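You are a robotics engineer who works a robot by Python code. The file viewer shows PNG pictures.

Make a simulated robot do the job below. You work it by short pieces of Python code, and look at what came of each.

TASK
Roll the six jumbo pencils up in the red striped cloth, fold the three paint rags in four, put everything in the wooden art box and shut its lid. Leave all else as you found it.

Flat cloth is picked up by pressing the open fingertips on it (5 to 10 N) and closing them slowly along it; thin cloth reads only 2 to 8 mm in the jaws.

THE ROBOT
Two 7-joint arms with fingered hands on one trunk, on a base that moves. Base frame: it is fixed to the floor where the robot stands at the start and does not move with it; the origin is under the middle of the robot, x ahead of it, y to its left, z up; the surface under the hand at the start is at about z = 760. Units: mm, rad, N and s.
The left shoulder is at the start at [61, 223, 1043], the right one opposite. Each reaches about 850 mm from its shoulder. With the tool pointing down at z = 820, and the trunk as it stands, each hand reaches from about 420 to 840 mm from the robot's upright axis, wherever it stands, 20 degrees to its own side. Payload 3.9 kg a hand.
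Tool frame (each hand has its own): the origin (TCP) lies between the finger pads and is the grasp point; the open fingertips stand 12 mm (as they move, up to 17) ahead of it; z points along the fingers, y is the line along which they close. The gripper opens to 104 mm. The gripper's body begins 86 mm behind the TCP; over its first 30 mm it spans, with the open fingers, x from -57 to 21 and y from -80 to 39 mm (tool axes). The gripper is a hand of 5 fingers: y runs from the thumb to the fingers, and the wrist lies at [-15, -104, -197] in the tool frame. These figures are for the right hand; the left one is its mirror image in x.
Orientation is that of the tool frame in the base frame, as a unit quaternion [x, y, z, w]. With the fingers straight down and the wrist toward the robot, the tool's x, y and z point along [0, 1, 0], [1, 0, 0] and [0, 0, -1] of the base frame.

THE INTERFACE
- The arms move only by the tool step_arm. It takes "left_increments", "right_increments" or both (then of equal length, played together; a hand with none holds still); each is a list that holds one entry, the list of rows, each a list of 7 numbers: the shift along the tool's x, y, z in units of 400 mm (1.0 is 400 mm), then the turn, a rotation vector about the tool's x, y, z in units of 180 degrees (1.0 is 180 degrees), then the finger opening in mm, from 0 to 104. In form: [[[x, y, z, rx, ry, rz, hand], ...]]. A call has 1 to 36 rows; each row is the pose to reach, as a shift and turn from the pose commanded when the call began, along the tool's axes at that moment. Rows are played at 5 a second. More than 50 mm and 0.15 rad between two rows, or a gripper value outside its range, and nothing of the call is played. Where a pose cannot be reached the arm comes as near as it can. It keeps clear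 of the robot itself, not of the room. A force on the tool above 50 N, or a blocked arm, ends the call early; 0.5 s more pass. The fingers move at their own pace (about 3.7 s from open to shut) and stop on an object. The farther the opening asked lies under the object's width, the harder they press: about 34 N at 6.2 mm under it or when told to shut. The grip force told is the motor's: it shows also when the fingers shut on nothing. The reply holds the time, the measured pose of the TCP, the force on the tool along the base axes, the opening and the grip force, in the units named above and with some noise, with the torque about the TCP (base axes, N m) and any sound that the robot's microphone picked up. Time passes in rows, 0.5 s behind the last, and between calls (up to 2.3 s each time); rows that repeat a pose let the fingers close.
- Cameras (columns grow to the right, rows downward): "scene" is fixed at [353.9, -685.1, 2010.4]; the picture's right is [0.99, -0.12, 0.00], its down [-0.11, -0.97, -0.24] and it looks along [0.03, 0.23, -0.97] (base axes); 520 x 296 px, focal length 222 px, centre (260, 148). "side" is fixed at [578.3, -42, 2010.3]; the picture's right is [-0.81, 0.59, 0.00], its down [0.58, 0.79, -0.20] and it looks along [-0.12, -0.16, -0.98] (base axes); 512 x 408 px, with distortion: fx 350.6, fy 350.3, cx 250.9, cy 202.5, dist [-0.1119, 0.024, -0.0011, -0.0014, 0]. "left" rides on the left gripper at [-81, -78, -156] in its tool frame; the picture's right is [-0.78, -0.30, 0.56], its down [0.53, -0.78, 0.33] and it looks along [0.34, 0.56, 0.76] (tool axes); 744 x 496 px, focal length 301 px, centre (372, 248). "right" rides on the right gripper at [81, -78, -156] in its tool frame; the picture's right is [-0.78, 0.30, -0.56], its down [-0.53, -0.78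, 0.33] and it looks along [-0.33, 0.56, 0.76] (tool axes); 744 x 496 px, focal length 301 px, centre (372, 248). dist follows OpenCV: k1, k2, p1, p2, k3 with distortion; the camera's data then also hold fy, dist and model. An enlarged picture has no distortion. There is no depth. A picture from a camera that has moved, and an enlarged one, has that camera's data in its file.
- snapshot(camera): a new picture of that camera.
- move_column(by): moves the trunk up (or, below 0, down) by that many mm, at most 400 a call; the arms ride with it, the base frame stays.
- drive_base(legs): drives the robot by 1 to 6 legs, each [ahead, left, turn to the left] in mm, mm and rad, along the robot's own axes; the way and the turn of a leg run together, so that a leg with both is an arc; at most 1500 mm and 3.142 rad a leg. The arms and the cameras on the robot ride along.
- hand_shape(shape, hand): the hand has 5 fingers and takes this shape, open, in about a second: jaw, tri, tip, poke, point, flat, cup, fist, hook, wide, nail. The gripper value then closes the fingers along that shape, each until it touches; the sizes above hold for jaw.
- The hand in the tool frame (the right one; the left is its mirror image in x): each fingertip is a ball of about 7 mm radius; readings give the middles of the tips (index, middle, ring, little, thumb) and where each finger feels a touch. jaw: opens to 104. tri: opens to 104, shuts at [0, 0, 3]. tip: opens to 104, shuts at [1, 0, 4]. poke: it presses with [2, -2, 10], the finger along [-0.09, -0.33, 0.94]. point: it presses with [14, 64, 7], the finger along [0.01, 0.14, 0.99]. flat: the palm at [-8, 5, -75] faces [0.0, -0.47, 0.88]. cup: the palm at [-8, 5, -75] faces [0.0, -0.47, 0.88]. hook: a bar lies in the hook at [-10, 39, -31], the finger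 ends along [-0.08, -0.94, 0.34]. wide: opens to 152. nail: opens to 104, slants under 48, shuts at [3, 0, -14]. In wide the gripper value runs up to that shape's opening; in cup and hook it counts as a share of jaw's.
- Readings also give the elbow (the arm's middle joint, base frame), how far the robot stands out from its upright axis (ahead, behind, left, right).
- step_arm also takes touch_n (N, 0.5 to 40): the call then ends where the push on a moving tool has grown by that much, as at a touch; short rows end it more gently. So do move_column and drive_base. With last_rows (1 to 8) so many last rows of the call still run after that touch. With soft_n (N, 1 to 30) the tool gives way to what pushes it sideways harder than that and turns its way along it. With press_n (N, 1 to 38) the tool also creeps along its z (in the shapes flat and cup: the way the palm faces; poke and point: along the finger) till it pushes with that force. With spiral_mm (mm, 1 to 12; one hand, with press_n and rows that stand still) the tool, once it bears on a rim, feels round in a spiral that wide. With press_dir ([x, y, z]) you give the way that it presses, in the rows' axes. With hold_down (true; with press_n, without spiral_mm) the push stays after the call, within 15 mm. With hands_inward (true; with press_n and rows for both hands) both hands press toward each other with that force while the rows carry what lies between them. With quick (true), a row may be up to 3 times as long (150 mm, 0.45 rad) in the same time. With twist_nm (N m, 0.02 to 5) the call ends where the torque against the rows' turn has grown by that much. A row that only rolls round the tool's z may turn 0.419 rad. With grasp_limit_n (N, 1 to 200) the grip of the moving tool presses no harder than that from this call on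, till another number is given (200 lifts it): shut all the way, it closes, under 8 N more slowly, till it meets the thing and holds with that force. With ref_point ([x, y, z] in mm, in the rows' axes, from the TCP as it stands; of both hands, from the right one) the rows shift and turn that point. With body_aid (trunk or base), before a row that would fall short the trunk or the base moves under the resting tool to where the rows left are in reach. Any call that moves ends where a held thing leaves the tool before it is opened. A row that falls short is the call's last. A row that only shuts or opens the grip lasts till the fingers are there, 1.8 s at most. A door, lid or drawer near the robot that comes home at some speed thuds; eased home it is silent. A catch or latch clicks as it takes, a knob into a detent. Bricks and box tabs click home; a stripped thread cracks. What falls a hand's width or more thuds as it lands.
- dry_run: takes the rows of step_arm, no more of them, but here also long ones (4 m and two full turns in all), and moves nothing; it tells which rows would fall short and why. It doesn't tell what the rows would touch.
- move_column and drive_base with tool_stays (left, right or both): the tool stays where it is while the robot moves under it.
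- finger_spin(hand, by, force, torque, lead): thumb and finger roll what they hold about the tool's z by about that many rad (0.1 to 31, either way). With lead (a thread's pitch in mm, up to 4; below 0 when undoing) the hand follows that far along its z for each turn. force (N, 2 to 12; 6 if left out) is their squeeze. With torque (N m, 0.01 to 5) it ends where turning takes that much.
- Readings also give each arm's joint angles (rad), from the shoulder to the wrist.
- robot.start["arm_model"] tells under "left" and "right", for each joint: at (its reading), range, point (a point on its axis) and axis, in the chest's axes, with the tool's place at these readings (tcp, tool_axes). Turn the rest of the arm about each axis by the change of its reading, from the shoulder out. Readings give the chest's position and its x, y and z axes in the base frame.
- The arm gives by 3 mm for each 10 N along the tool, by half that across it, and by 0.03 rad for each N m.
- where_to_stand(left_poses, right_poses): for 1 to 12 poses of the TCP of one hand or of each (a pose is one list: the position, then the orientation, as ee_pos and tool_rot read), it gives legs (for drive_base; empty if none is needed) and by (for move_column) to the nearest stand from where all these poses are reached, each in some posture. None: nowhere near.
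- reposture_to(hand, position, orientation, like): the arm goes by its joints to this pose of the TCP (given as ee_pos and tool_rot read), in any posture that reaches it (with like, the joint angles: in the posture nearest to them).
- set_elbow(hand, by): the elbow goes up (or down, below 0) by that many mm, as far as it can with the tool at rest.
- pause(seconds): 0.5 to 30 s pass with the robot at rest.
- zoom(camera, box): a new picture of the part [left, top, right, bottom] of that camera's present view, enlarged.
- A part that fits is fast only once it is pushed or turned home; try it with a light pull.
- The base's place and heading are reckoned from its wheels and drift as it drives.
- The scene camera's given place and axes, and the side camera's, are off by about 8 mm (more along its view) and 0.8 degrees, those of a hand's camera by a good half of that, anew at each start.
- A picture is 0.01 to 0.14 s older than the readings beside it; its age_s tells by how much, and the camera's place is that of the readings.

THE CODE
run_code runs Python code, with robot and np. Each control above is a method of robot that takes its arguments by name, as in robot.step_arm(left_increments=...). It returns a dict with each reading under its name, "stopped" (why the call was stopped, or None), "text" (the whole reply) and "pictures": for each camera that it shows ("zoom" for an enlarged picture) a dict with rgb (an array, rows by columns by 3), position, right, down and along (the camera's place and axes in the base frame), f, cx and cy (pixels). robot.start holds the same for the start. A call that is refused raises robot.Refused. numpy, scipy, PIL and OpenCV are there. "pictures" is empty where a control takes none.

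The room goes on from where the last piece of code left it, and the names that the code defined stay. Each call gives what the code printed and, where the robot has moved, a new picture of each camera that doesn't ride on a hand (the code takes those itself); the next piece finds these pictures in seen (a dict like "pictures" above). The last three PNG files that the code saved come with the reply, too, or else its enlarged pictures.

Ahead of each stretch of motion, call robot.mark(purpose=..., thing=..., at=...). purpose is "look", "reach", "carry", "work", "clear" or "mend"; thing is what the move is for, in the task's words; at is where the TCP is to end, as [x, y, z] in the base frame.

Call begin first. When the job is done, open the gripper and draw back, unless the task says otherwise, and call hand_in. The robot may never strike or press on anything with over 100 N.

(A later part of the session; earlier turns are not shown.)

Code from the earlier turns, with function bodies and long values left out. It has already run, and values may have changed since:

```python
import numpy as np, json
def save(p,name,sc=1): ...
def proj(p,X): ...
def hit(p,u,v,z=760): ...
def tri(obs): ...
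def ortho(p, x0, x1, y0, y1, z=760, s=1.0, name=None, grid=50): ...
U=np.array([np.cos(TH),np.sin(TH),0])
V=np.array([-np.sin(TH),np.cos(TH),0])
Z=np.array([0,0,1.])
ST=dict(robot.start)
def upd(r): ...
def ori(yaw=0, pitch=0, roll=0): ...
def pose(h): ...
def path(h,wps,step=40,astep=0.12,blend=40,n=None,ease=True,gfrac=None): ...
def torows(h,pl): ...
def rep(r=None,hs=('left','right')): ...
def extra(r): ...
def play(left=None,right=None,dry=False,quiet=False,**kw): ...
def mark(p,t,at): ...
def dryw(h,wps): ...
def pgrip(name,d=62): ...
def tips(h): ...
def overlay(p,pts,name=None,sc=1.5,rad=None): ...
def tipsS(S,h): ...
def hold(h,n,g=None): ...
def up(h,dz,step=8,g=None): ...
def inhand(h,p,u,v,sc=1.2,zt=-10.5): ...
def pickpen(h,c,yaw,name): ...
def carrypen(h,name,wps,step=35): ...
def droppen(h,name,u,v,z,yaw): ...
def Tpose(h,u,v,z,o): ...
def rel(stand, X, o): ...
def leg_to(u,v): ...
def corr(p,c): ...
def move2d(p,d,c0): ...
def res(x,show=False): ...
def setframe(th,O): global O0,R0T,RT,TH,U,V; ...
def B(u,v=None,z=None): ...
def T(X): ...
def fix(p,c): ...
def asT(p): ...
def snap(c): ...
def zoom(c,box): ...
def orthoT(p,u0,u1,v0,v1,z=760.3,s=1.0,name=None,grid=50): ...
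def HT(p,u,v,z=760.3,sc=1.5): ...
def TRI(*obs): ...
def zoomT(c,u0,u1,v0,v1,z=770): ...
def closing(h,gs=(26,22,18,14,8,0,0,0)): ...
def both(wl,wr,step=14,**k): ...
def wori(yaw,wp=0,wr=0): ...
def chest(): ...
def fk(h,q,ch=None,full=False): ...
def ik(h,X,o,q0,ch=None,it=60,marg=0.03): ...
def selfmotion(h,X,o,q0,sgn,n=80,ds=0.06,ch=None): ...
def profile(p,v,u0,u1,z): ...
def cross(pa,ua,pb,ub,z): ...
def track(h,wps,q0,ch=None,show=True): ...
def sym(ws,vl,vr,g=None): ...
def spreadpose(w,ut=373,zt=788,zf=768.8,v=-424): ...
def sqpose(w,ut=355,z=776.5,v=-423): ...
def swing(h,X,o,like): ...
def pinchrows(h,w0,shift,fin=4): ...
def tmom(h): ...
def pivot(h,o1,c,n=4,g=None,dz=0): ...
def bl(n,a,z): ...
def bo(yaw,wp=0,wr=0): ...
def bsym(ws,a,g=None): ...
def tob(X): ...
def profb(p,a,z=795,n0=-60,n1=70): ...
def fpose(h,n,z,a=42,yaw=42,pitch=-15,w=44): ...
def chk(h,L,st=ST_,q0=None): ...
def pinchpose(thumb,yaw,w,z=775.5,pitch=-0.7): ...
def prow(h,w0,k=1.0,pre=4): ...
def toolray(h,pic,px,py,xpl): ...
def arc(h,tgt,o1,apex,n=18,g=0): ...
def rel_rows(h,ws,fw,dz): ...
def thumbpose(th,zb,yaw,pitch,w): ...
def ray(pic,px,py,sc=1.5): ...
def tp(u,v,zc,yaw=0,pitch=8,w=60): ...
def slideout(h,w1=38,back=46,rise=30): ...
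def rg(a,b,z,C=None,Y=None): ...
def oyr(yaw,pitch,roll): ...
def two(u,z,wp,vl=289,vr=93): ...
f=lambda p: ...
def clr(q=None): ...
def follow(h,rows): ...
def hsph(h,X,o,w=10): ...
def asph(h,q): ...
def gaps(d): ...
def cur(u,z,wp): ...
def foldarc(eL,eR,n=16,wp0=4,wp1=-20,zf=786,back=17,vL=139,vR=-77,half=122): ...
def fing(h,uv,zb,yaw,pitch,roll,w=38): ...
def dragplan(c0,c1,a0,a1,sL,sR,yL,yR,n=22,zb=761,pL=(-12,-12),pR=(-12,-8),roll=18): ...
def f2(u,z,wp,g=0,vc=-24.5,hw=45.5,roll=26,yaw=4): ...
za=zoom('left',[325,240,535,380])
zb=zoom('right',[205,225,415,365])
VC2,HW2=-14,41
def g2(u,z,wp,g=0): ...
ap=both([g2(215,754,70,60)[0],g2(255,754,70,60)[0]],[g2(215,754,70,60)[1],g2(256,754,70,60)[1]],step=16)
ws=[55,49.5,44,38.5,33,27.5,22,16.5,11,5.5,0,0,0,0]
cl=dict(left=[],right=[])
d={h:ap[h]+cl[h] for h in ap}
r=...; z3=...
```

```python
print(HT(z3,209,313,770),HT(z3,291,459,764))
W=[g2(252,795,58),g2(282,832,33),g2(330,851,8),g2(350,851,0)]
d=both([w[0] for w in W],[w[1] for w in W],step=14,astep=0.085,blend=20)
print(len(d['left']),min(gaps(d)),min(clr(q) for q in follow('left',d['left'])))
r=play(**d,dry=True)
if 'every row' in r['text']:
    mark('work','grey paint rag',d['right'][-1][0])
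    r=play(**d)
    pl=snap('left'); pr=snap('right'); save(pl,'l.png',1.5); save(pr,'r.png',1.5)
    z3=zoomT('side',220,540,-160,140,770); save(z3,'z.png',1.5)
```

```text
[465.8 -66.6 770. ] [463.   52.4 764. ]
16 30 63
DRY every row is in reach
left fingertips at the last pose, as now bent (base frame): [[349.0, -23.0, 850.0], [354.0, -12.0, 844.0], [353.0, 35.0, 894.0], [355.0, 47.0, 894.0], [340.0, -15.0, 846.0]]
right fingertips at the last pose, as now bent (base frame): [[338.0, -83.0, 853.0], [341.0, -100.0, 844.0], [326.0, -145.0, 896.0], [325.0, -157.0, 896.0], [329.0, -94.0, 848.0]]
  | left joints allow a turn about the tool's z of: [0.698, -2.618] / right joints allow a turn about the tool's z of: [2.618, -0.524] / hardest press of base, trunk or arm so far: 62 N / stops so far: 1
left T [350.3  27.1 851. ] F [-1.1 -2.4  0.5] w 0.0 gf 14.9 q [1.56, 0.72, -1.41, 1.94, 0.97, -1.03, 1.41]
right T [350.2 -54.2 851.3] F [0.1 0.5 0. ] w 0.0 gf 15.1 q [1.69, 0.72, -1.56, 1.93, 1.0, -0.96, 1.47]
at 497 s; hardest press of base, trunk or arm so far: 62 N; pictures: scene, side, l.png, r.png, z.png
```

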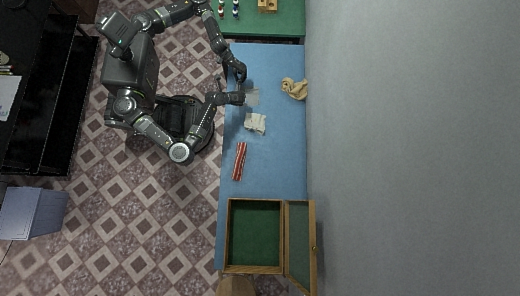

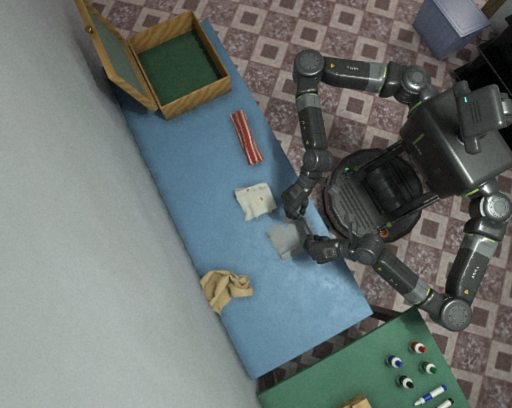

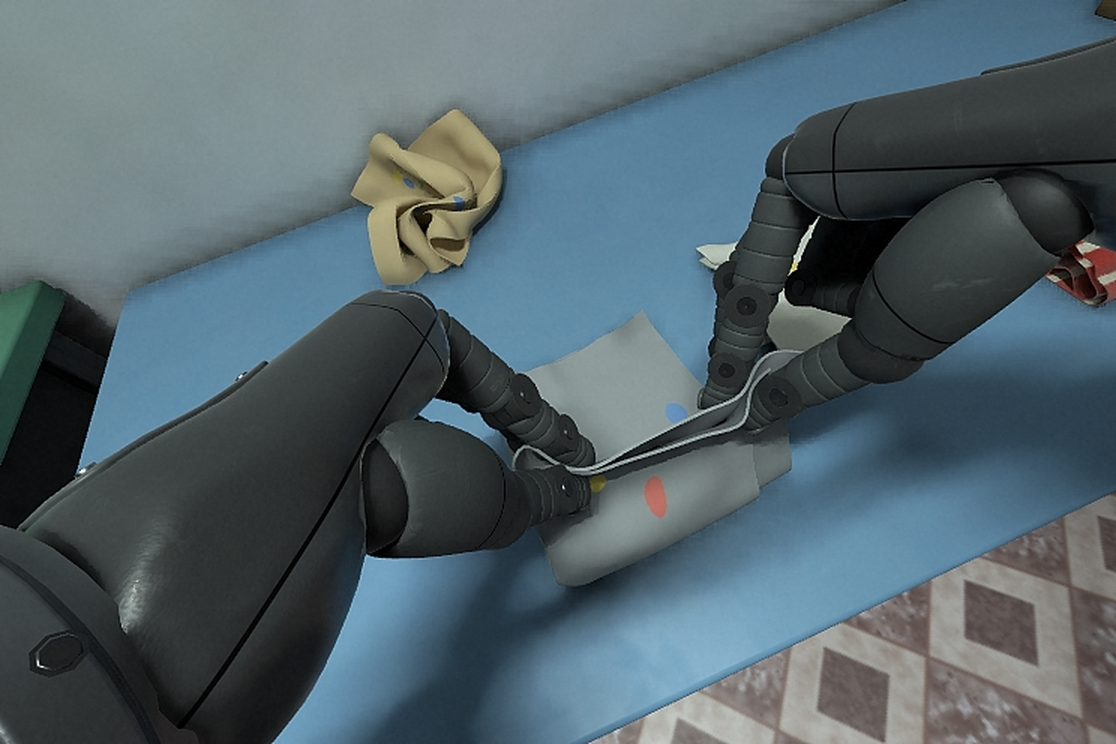

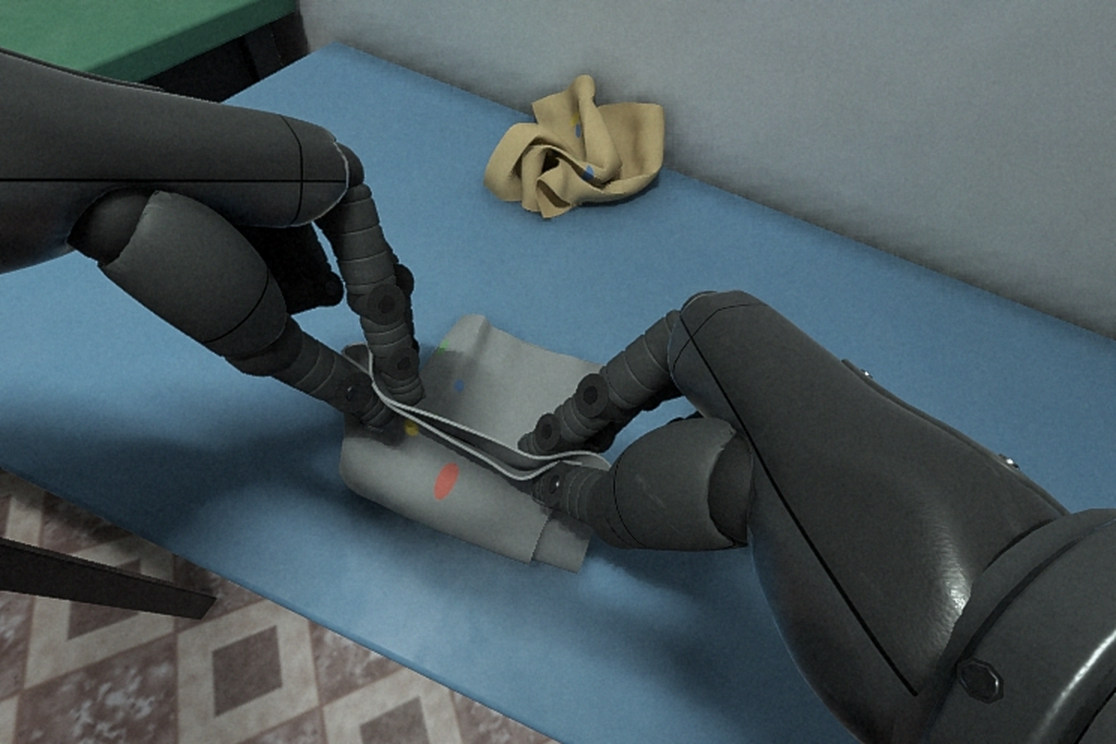

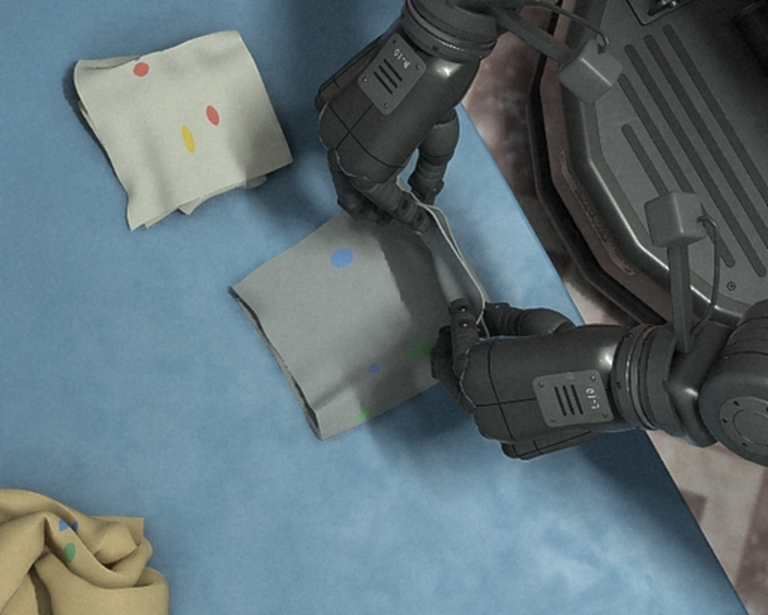

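```python
print('FR',HT(pl,642,311,770),'FL',HT(pr,468,314,766),HT(pr,485,316,772),HT(z3,231,288,770),HT(z3,322,438,764))
print('edge near left idx',TRI((pl,590,468,1.5),(pr,385,403,1.5)),'near right idx',TRI((pl,742,392,1.5),(pr,545,458,1.5)))
print('red',TRI((pl,656,496,1.5),(pr,446,482,1.5)),'bottom',TRI((pl,759,495,1.5),(pr,531,562,1.5)),TRI((pl,791,468,1.5),(pr,578,571,1.5)))
```

```text
FR [468.  -69.4 770. ] FL [462.6  45.8 766. ] [462.4  32.4 772. ] [468.3 -65.3 770. ] [461.5  52.1 764. ]
edge near left idx (array([339.1,  16.5, 863.8]), [0.9197627076007441, 0.9197627076004599]) near right idx (array([343.8, -48.1, 863.3]), [0.09809160516601832, 0.09809160516614206])
red (array([335.1,  -8.9, 811.6]), [0.39130578974069957, 0.3913057897406324]) bottom (array([323.8, -61. , 781. ]), [0.3545540777576445, 0.35455407775761844]) (array([330.1, -85.4, 776.6]), [0.37665992862591136, 0.37665992862579345])
at 497 s; hardest press of base, trunk or arm so far: 62 N; pictures: none, as the robot has not moved
```

```python
W=[f2(390,840,-10,vc=-11,hw=41),f2(425,815,-19,vc=-8,hw=41),f2(445,789,-24,vc=-6.5,hw=41)]
d=both([w[0] for w in W],[w[1] for w in W],step=13,astep=0.085,blend=20)
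print(len(d['left']),min(gaps(d)),min(clr(q) for q in follow('left',d['left'])))
r=play(**d,dry=True)
if 'every row' in r['text']:
    mark('work','grey paint rag',d['right'][-1][0])
    r=play(**d)
    pl=snap('left'); pr=snap('right'); save(pl,'l.png',1.5); save(pr,'r.png',1.5)
    z3=zoomT('side',260,560,-160,140,770); save(z3,'z.png',1.5)
```

```text
11 30 108
DRY every row is in reach
left fingertips at the last pose, as now bent (base frame): [[445.0, -30.0, 788.0], [445.0, -18.0, 780.0], [470.0, 27.0, 832.0], [470.0, 40.0, 832.0], [434.0, -21.0, 788.0]]
right fingertips at the last pose, as now bent (base frame): [[434.0, -91.0, 791.0], [432.0, -108.0, 780.0], [442.0, -156.0, 833.0], [440.0, -169.0, 832.0], [423.0, -101.0, 789.0]]
  | left joints allow a turn about the tool's z of: [1.047, -1.047] / right joints allow a turn about the tool's z of: [1.047, -1.047] / hardest press of base, trunk or arm so far: 62 N / stops so far: 1
left T [444.7  34.6 788.6] F [ 0.2 -3.4  1.1] w 0.0 gf 15.2 q [1.55, 0.38, -1.38, 1.06, 1.54, -1.14, 0.8]
right T [444.4 -47.1 789. ] F [-0.7  1.  -0.7] w 0.0 gf 14.8 q [1.61, 0.36, -1.51, 1.06, 1.62, -1.08, 0.83]
at 500 s; hardest press of base, trunk or arm so far: 62 N; pictures: scene, side, l.png, r.png, z.png
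```

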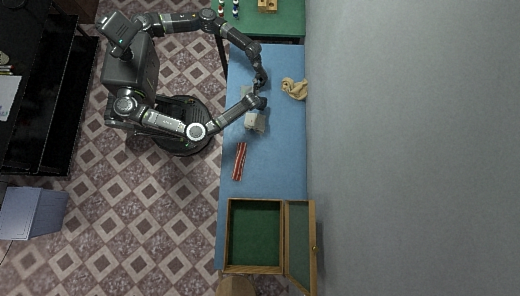

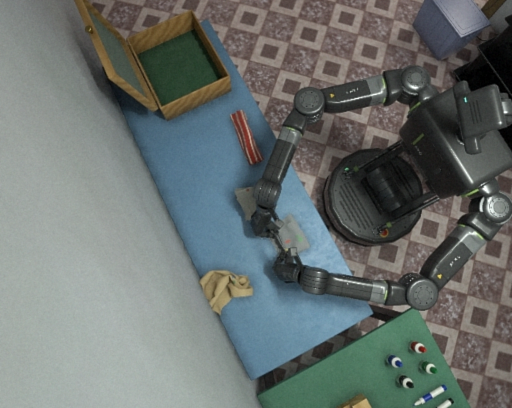

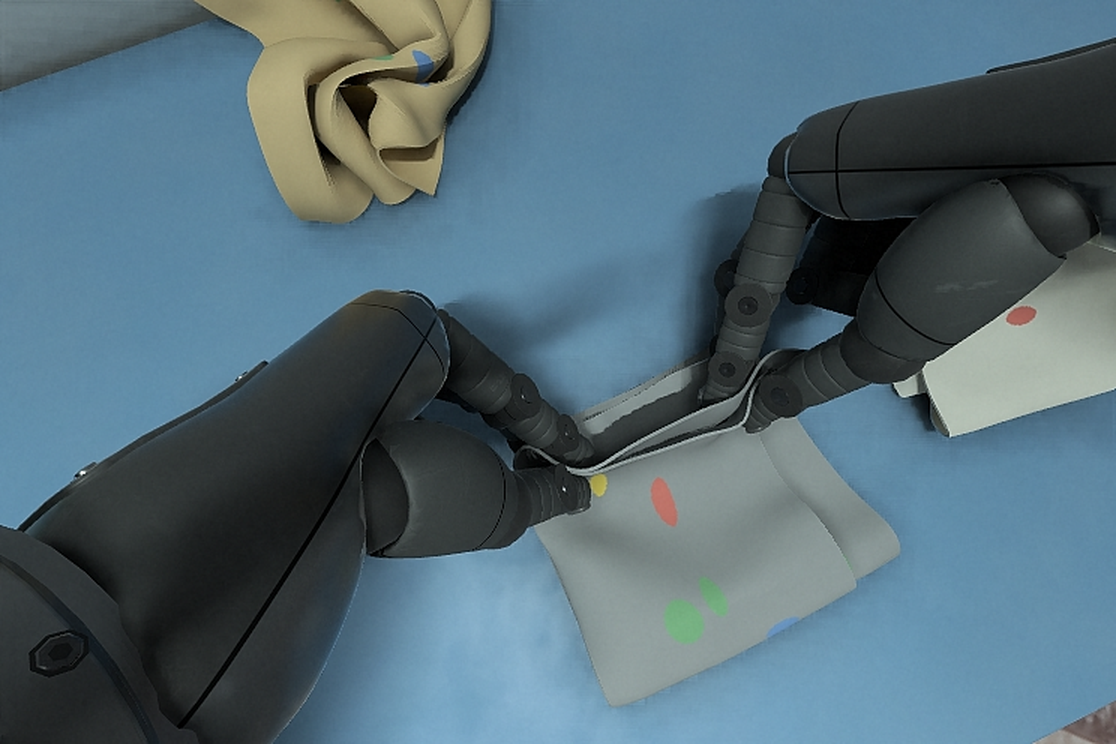

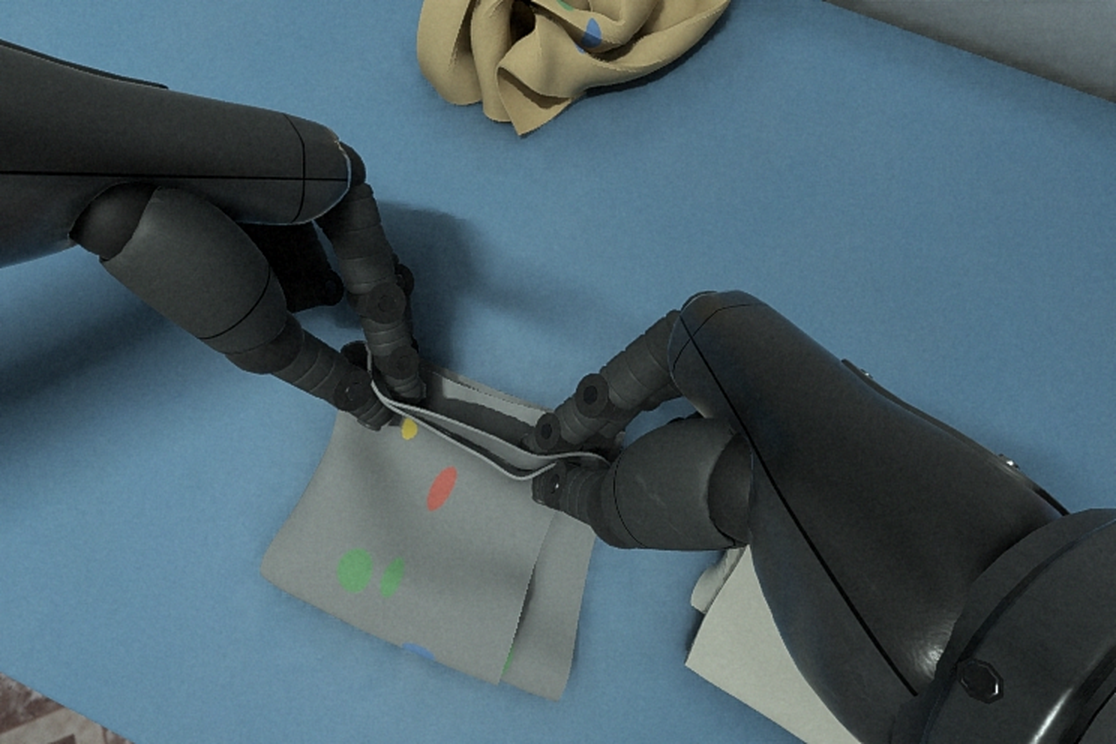

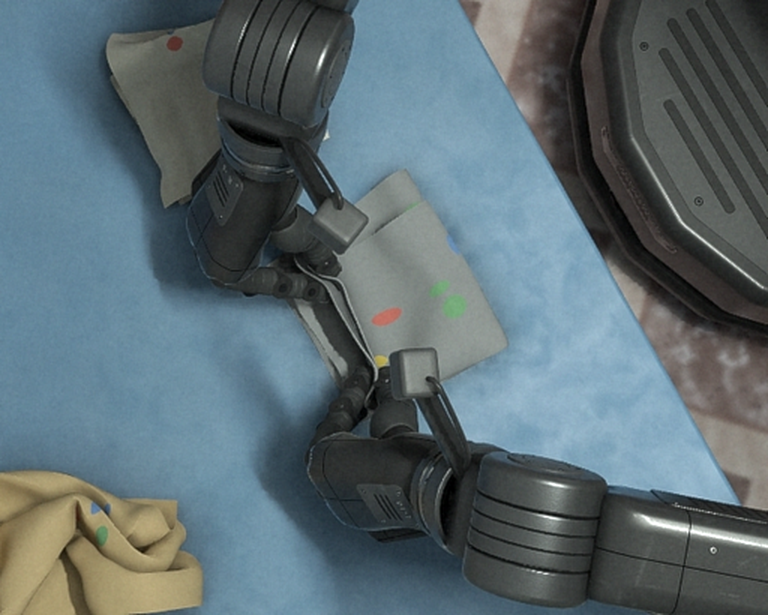

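```python
e=HT(pl,640,387,762); e2=HT(pr,500,394,762); print(e,e2)
du=float(np.clip((e[0]+e2[0])/2-20-444.6,0,10)); print(du)
ws=[0,8,14,20,26,31,36,40,40]; fw=[du]+[du+x for x in[2,6,11,17,22,25,24,18]]; dz=[-1,-2,-3,-3,0,7,20,40,58]
d=dict(left=rel_rows('left',ws,fw,dz),right=rel_rows('right',ws,fw,dz))
print(gaps(d))
r=play(**d,dry=True)
if 'every row' in r['text']:
    mark('clear','grey paint rag',d['right'][-1][0])
    r=play(**d)
    pl=snap('left'); pr=snap('right'); save(pl,'l.png',1.5); save(pr,'r.png',1.5)
    z3=zoomT('side',260,560,-160,140,770); save(z3,'z.png',1.5)
```

```text
[462.8 -15.1 762. ] [462.5  -8.4 762. ]
0.0
[29, 29, 28, 28, 27, 26, 25, 26, 27]
DRY every row is in reach
left fingertips at the last pose, as now bent (base frame): [[462.0, -34.0, 846.0], [463.0, -22.0, 838.0], [487.0, 23.0, 890.0], [488.0, 36.0, 890.0], [452.0, -25.0, 846.0]]
right fingertips at the last pose, as now bent (base frame): [[452.0, -92.0, 849.0], [450.0, -109.0, 838.0], [460.0, -158.0, 891.0], [458.0, -171.0, 890.0], [441.0, -102.0, 847.0]]
  | left joints allow a turn about the tool's z of: [1.047, -0.873] / right joints allow a turn about the tool's z of: [0.873, -1.047] / hardest press of base, trunk or arm so far: 62 N / stops so far: 1
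left T [461.7  33.7 847. ] F [ 0.5 -1.   0.3] w 39.7 gf 0.0 q [1.64, 0.33, -1.34, 0.96, 1.57, -1.25, 0.76]
right T [461.7 -47.2 847.5] F [-1.3 -1.5 -0.3] w 39.5 gf 0.0 q [1.71, 0.32, -1.49, 0.96, 1.69, -1.17, 0.78]
at 503 s; hardest press of base, trunk or arm so far: 62 N; pictures: scene, side, l.png, r.png, z.png
```

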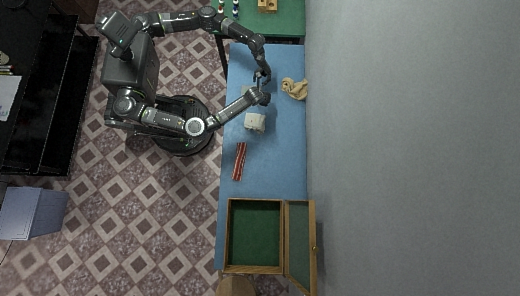

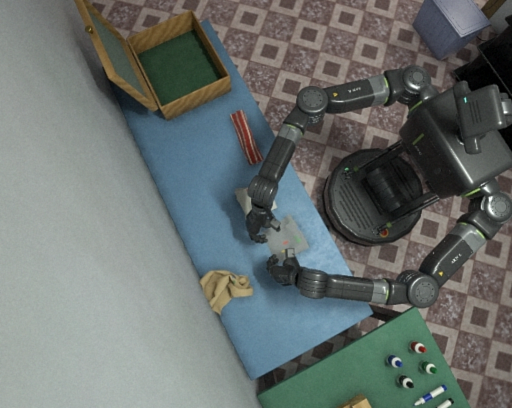

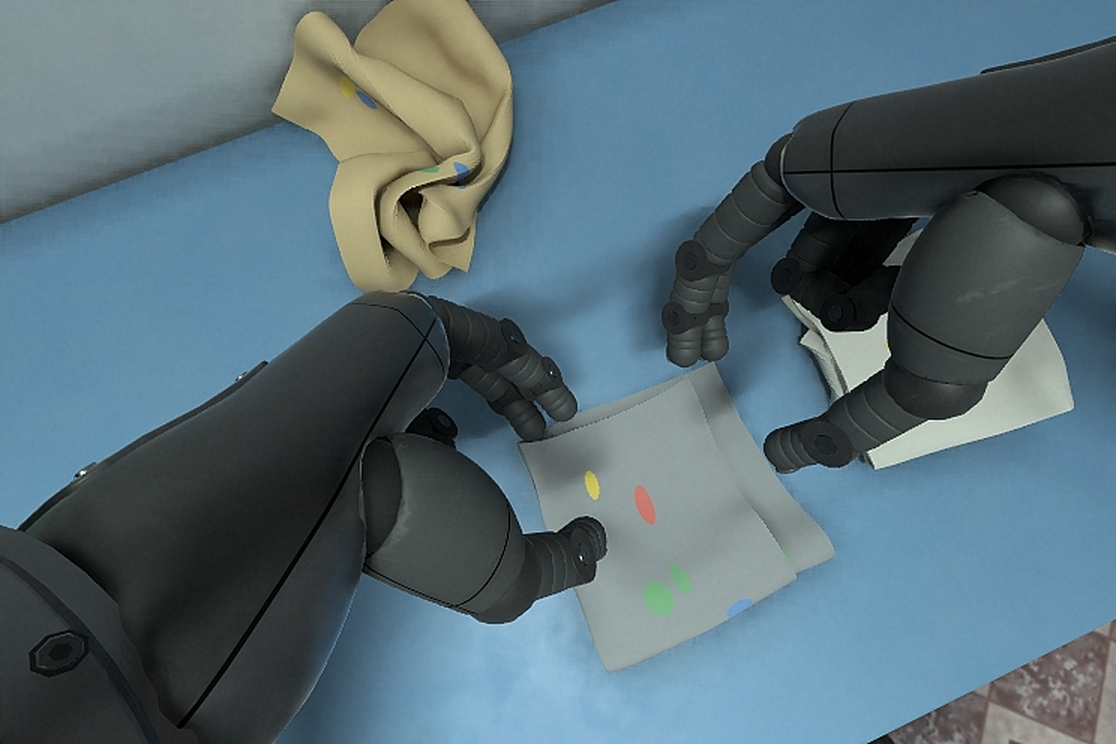

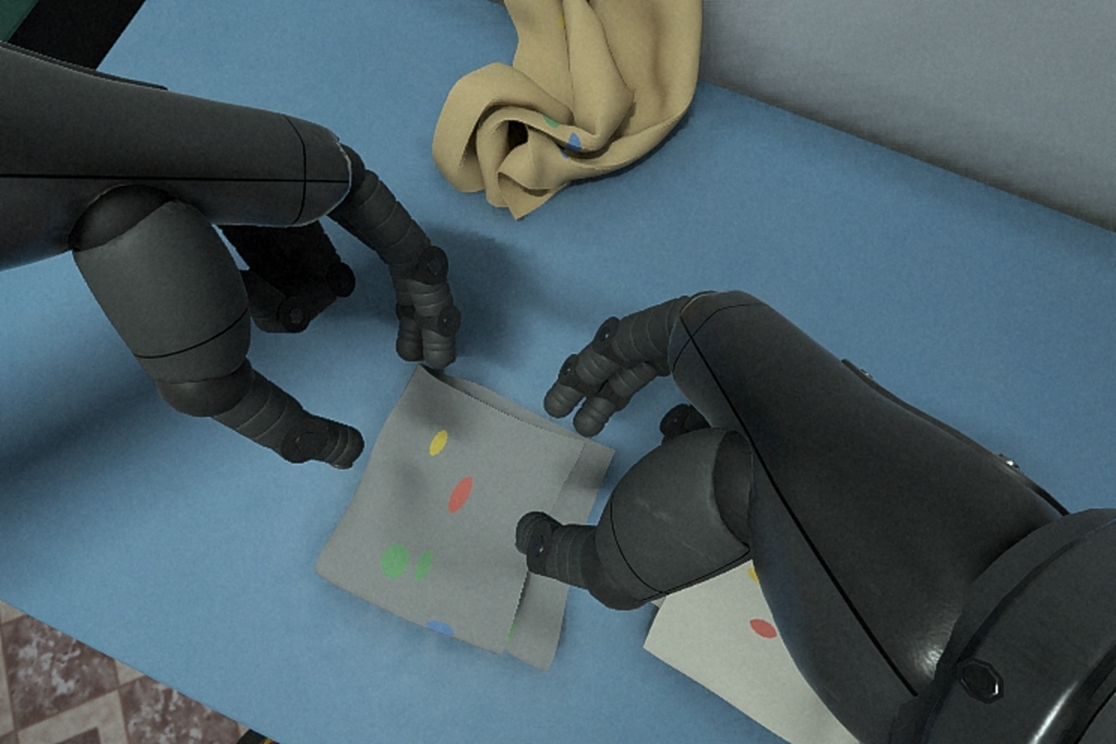

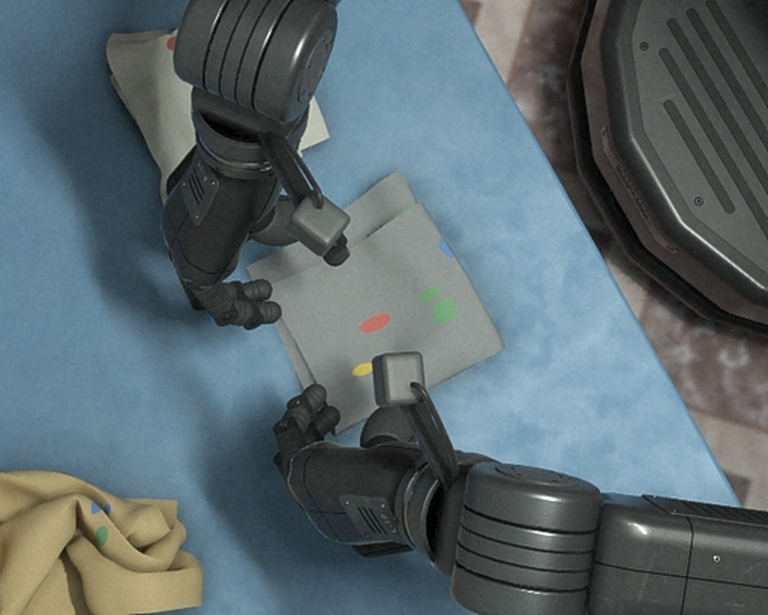

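```python
for nm,a,b in[('NL',(608,671),(316,570)),('FL',(519,443),(419,365)),('FR',(714,362),(614,450)),('NR',(835,555),(547,671)),('topFR',(690,374),(585,440)),('topNR',(796,578),(503,654)),('green',(659,598),(394,561)),('red',(645,504),(461,495))]:
    print(nm,TRI((pl,*a,1.5),(pr,*b,1.5))[0].round(1))
za=zoom('left',[130,0,430,200]); zb=zoom('right',[260,0,500,160]); save(za,'l.png',1.5); save(zb,'r.png',1.5)
z3=zoomT('side',570,760,-60,150,780); save(z3,'z.png',1.5)
```

```text
NL [355.5  51.5 773.1]
FL [480.4  49.1 776.6]
FR [479.7 -74.8 766.8]
NR [358.6 -84.5 772.4]
topFR [478.4 -56.7 772.1]
topNR [356.6 -59.7 771.9]
green [379.2  12.7 780.8]
red [421.2  -2.8 763.3]
at 503 s; hardest press of base, trunk or arm so far: 62 N; pictures: l.png, r.png, z.png
```

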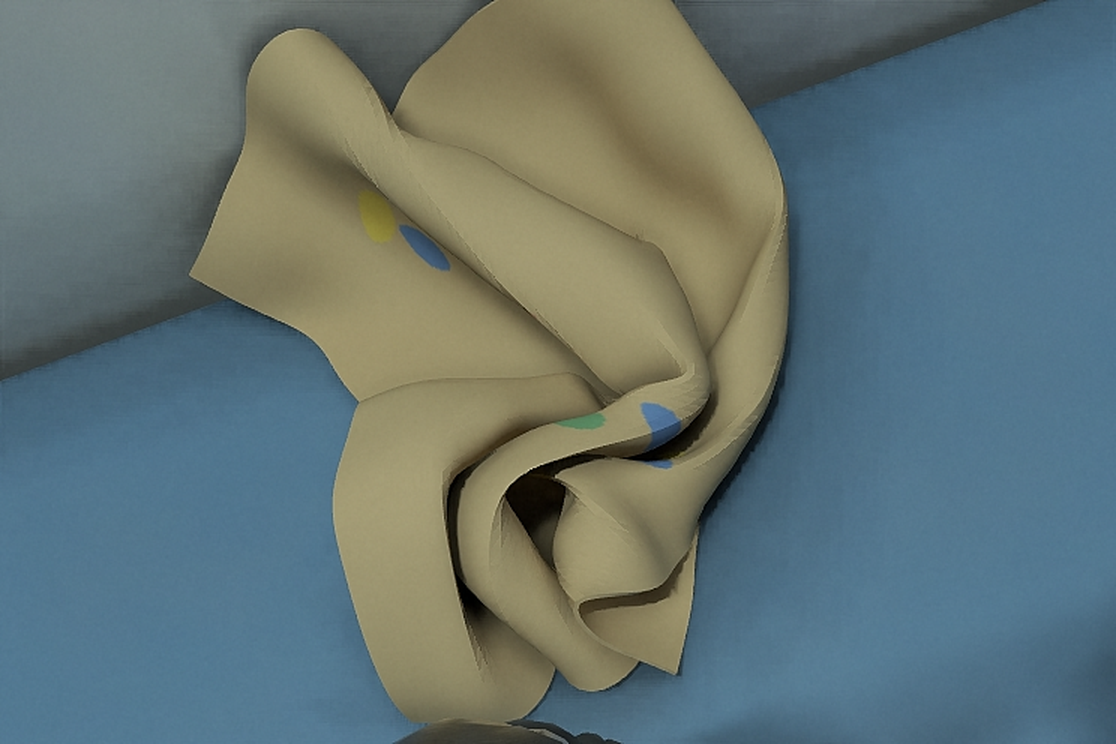

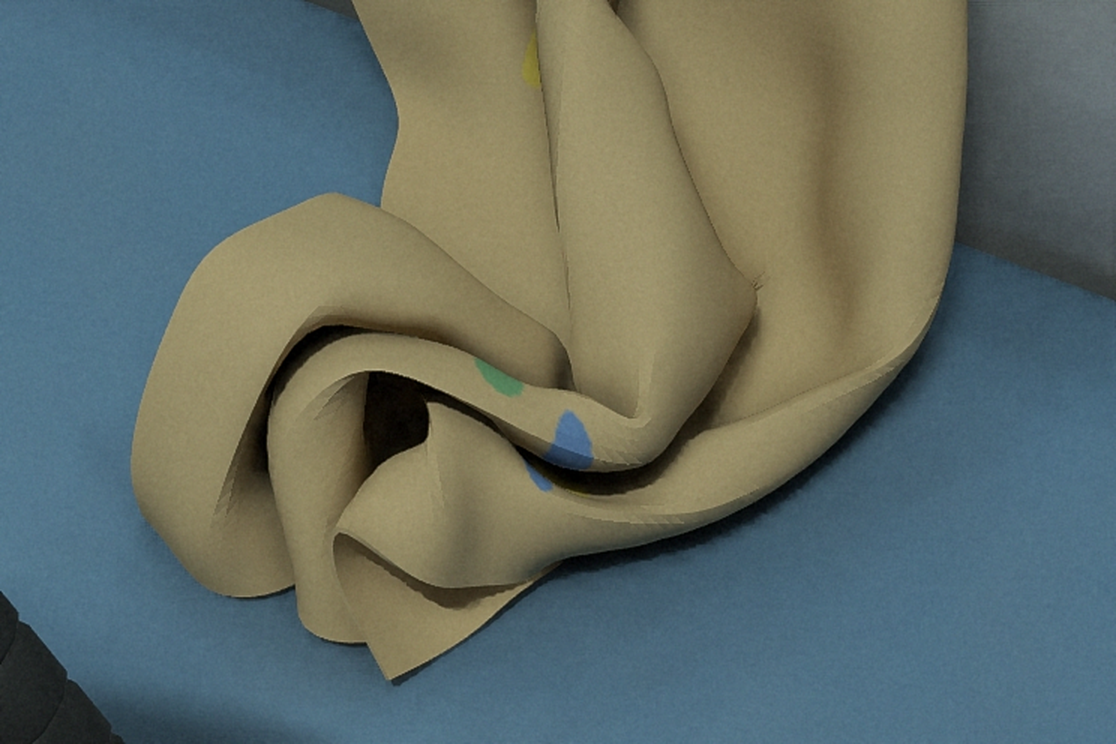

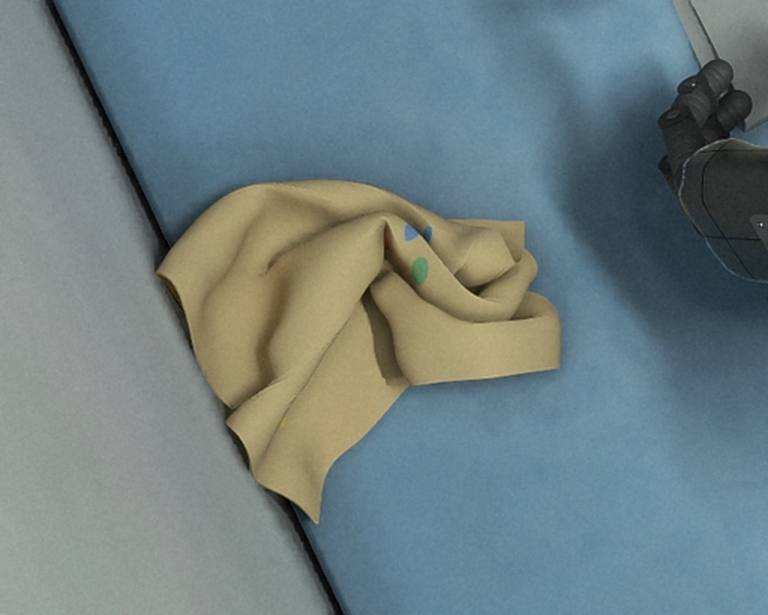

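```python
for nm,a,b,c in[('A',(678,674),(391,680),(524,221)),('green',(582,421),(499,377),(420,270)),('blue',(660,425),(571,440),(411,233)),('curl',(578,605),(337,535),(512,258)),('bulgetop',(558,477),(428,402),(456,273)),('peak',(692,372),(640,418),(385,216))]:
    print(nm,TRI((za,*a,1.5),(zb,*b,1.5))[0].round(1),TRI((za,*a,1.5),(zb,*b,1.5),(z3,*c,1.5)))
zg=zoomT('side',260,560,-160,140,770)
print([HT(zg,x,y,z).round(1).tolist() for x,y,z in[(246,266,767),(400,171,770),(503,345,775),(337,433,777)]])
print([HT(pl,x,y,z).round(1).tolist() for x,y,z in[(714,362,767),(835,555,770),(608,671,775),(519,443,777)]])
print([HT(pr,x,y,z).round(1).tolist() for x,y,z in[(614,450,767),(547,671,770),(316,570,775),(419,365,777)]])
print('cream NL',HT(pl,875,468,765),HT(pr,644,648,765),'NR',HT(pl,1073,408,800))
print(np.round([T(chest()[0])],1), chest()[1].round(2))
```

```text
A [592.6  38.9 762.8] (array([592.9,  40. , 761.5]), [1.1240895790470287, 1.0372394930655087, 1.9186852642059362])
green [644.3  35.9 794.8] (array([644.7,  37.1, 793.9]), [1.1793522243059238, 0.9794088050232945, 2.082208542451777])
blue [641.1  19.3 788.6] (array([641. ,  20.3, 788.5]), [1.1644813979658044, 1.311302217728527, 2.086243689513339])
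curl [604.8  53.3 788.5] (array([604.9,  53.6, 788.3]), [0.3293740255562036, 0.2161804487394555, 0.5258202053714687])
bulgetop [632.7  45.9 795.8] (array([630.8,  46.3, 798. ]), [0.5894746427418808, 1.452367878915993, 1.8228638307517724])
peak [647.5   7.6 793.4] (array([647.6,   8.5, 793. ]), [1.0105284844429394, 1.021170647495523, 1.6515039966473537])
[[479.8, -72.1, 767.0], [357.6, -80.1, 770.0], [355.1, 54.0, 775.0], [479.6, 53.1, 777.0]]
[[479.4, -74.8, 767.0], [357.3, -85.6, 770.0], [356.0, 51.3, 775.0], [480.7, 49.1, 777.0]]
[[480.0, -74.8, 767.0], [358.0, -84.9, 770.0], [356.6, 50.7, 775.0], [480.0, 49.0, 777.0]]
cream NL [ 387.5 -132.4  765. ] [ 387.3 -130.1  765. ] NR [ 384.1 -218.7  800. ]
[[-168.5  -13.6 1051.1]] [[ 1.   0.1  0.2]
 [-0.1  1.  -0. ]
 [-0.2 -0.   1. ]]
at 503 s; hardest press of base, trunk or arm so far: 62 N; pictures: 797_zoom.png
```

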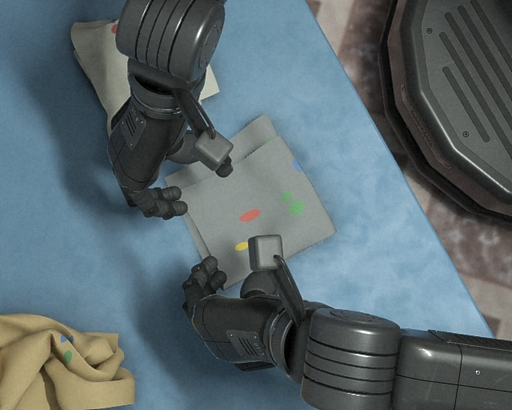

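```python
def fing2(h,uv,zc,yaw,pitch,w=38):
    """pose with the middle between index and middle fingertip centres at (uv,zc)"""
    o=oyr(yaw,pitch,0); c=o.apply([0,w/2+8,3.8]); return (B(uv[0],uv[1],zc)-c,o,w)
R0_=fing2('right',(418,-16),770.5,12,-24)
oB=oyr(-15,28,0); LB=(B(620,43,789),oB,56)
wl=[(B(540,60,850),oyr(-12,8,-10),50),(B(606,47,822),oB,56),LB]
wr=[(R0_[0]+Z*40,R0_[1],38),R0_]
d=both(wl,wr,step=22,astep=0.1,blend=25)
print(len(d['left']),gaps(d),min(clr(q) for q in follow('left',d['left'])))
r=play(**d,dry=True)
```

```text
14 [21, 8, -5, -16, -24, -27, -22, -8, -5, -19, -20, -21, -23, -24] 161
DRY every row is in reach
left fingertips at the last pose, as now bent (base frame): [[639.0, -56.0, 798.0], [646.0, -39.0, 798.0], [599.0, -3.0, 834.0], [600.0, 10.0, 840.0], [598.0, -28.0, 773.0]]
right fingertips at the last pose, as now bent (base frame): [[410.0, -58.0, 770.0], [411.0, -76.0, 770.0], [405.0, -93.0, 838.0], [407.0, -104.0, 845.0], [361.0, -70.0, 793.0]]
at 503 s; hardest press of base, trunk or arm so far: 62 N; pictures: scene, side
```

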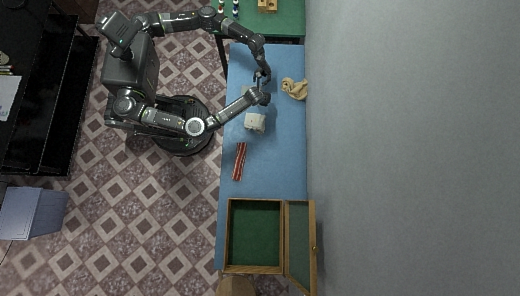

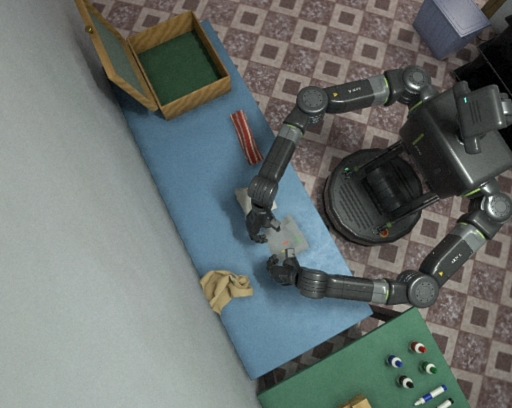

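```python
def fing2(h,uv,zc,yaw,pitch,w=38,roll=0):
    s=1 if h=='right' else -1
    o=oyr(yaw,pitch,s*roll); c=o.apply([0,w/2+8,3.8]); return (B(uv[0],uv[1],zc)-c,o,w)
R0_=fing2('right',(418,-16),770.8,22,-24,roll=3)
for LW in [(B(560,130,850),oyr(-25,10,-20),56),(B(575,110,850),oyr(-30,15,-25),56),(B(570,150,850),oyr(-25,15,-20),56)]:
    wl=[(B(490,100,850),oyr(-10,-12,-25),45),LW]
    wr=[(R0_[0]+Z*40-V*22,oyr(14,-24,14),38),(R0_[0]+Z*12,R0_[1],38),R0_]
    d=both(wl,wr,step=22,astep=0.1,blend=15)
    print(len(d['left']),gaps(d),min(clr(q) for q in follow('left',d['left'])))
```

```text
10 [33, 44, 57, 70, 78, 80, 82, 87, 93, 98] 147
11 [33, 45, 58, 70, 80, 85, 88, 92, 98, 106, 111] 149
11 [33, 44, 56, 69, 80, 86, 90, 95, 101, 110, 115] 138
at 503 s; hardest press of base, trunk or arm so far: 62 N; pictures: none, as the robot has not moved
```

```python
LW=(B(570,95,848),oyr(-25,18,-15),56)
wl=[(B(495,85,850),oyr(-10,-10,-24),45),LW]
wr=[(R0_[0]+Z*40-V*22,oyr(14,-24,14),38),(R0_[0]+Z*12,R0_[1],38),R0_]
d=both(wl,wr,step=22,astep=0.1,blend=15); print(gaps(d))
r=play(**d,dry=True)
if 'every row' in r['text'] and min(gaps(d))>20:
    F0=np.array(ST['right_force']) if 'right_force' in ST else None; print(F0)
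    mark('reach','grey paint rag',d['right'][-1][0])
    r=play(**d)
    print(T(tips('right')).round(1).tolist())
    pl=snap('left'); pr=snap('right'); save(pl,'l.png',1.5); save(pr,'r.png',1.5)
```

```text
[32, 41, 51, 57, 57, 53, 50, 49, 52, 54]
DRY every row is in reach
left fingertips at the last pose, as now bent (base frame): [[594.0, -2.0, 855.0], [604.0, 12.0, 850.0], [580.0, 64.0, 890.0], [585.0, 76.0, 894.0], [555.0, 34.0, 836.0]]
right fingertips at the last pose, as now bent (base frame): [[409.0, -59.0, 771.0], [412.0, -76.0, 770.0], [410.0, -96.0, 837.0], [413.0, -107.0, 843.0], [362.0, -79.0, 794.0]]
None
  | left joints allow a turn about the tool's z of: [0.349, -1.571] / right joints allow a turn about the tool's z of: [1.396, -1.047] / hardest press of base, trunk or arm so far: 62 N / stops so far: 1
left T [569.9  96.2 848.2] F [-1.1 -0.3  0. ] w 55.0 gf 0.0 q [1.51, 0.42, -1.19, 0.89, 1.56, -0.7, -0.11]
right T [396.8 -24.5 785.3] F [-0.3 -0.3 -1.3] w 39.3 gf 0.0 q [1.73, 0.2, -1.66, 1.13, 1.51, -1.26, 0.58]
[[413.8, -7.2, 771.2], [420.5, -24.8, 770.4], [421.5, -44.5, 837.5], [425.8, -54.4, 843.7], [372.5, -34.2, 793.4]]
at 506 s; hardest press of base, trunk or arm so far: 62 N; pictures: scene, side, l.png, r.png
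```

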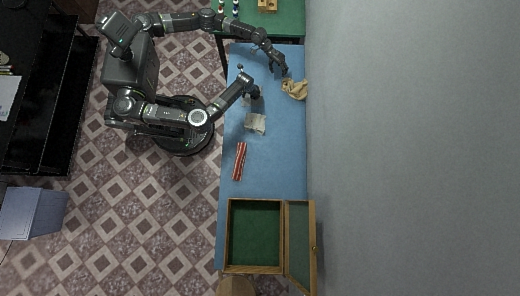

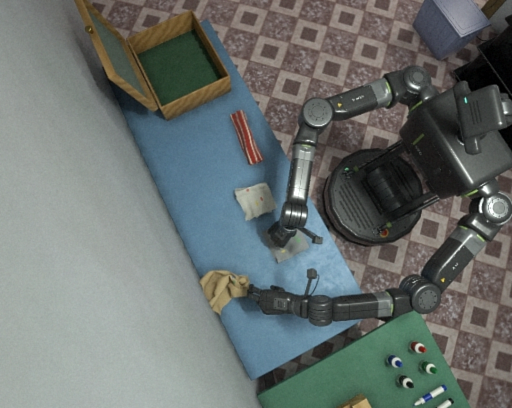

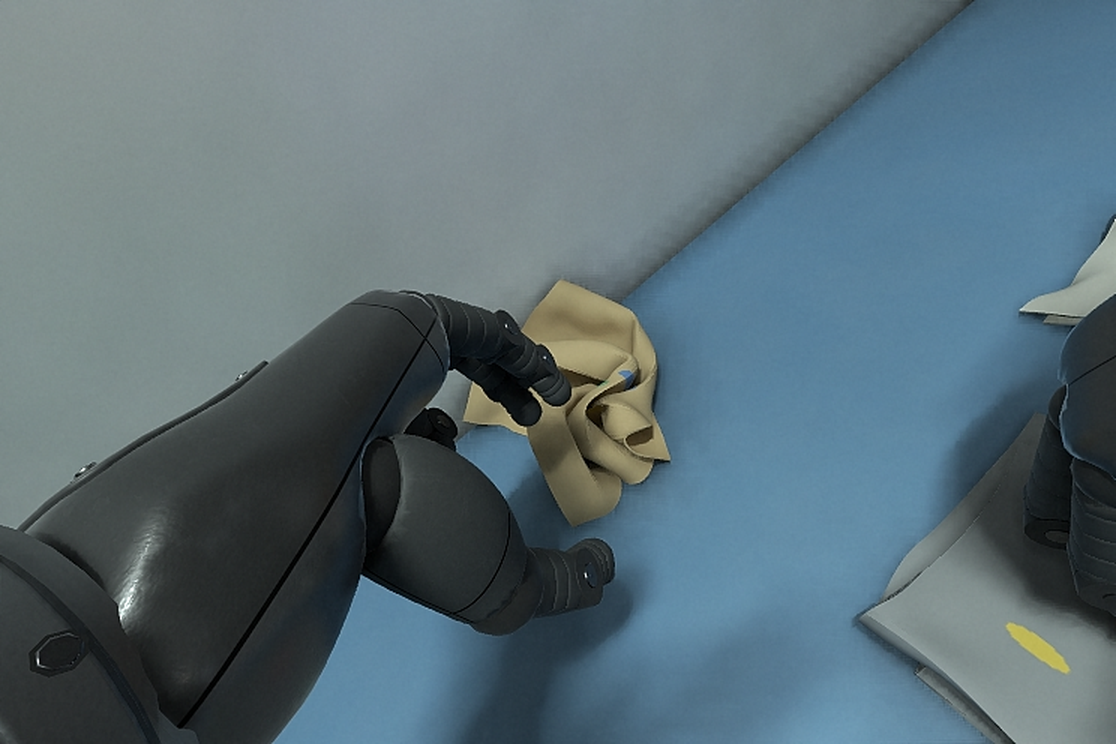

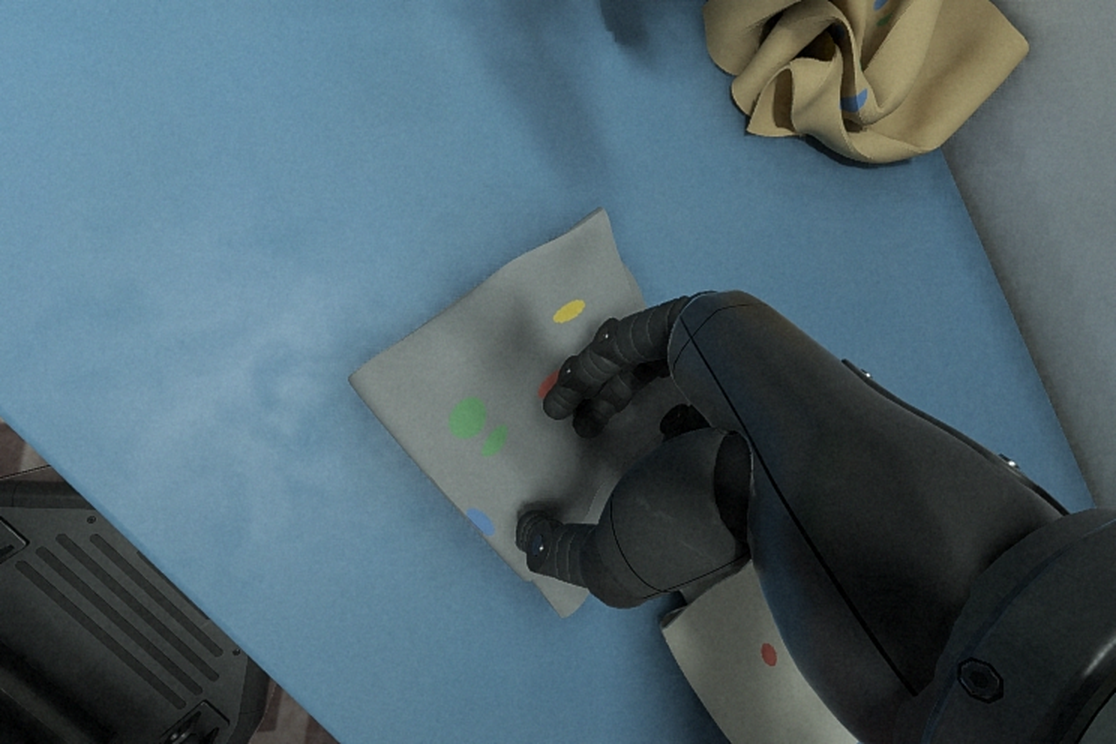

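```python
p,o=pose('right'); p1=p-Z*2.0
rows=path('right',[(p1-U*124-V*8,o,38),(p1-U*124-V*200,o,38)],step=16,blend=45)
rows=[(np.r_[X[:2],p1[2]],oo,g) for X,oo,g in rows]
rows=[(p1,o,38)]*3+rows
print(len(rows)); r=play(right=rows,dry=True)
if 'every row' in r['text']:
    mark('carry','grey paint rag',rows[-1][0])
    r=play(right=rows,press_n=4)
    print(T(tips('right')).round(1).tolist())
    pr=snap('right'); save(pr,'r.png',1.5)
    z3=zoomT('side',200,540,-330,-30,770); save(z3,'z.png',1.5)
```

```text
25
DRY every row is in reach
right fingertips at the last pose, as now bent (base frame): [[255.0, -238.0, 768.0], [259.0, -256.0, 767.0], [257.0, -276.0, 834.0], [261.0, -287.0, 840.0], [211.0, -258.0, 790.0]]
  | right joints allow a turn about the tool's z of: [2.793, -2.618] / hardest press of base, trunk or arm so far: 62 N / stops so far: 1
right T [ 272.3 -225.3  783.7] F [-0.3  0.4  1.7] w 39.3 gf 0.2 q [1.7, 0.95, -1.63, 1.9, 1.42, -1.27, 0.62]
[[290.2, -208.3, 770.0], [297.6, -224.7, 768.4], [296.7, -245.7, 835.9], [301.1, -255.6, 842.0], [247.9, -235.1, 791.7]]
at 511 s; hardest press of base, trunk or arm so far: 62 N; pictures: scene, side, r.png, z.png
```

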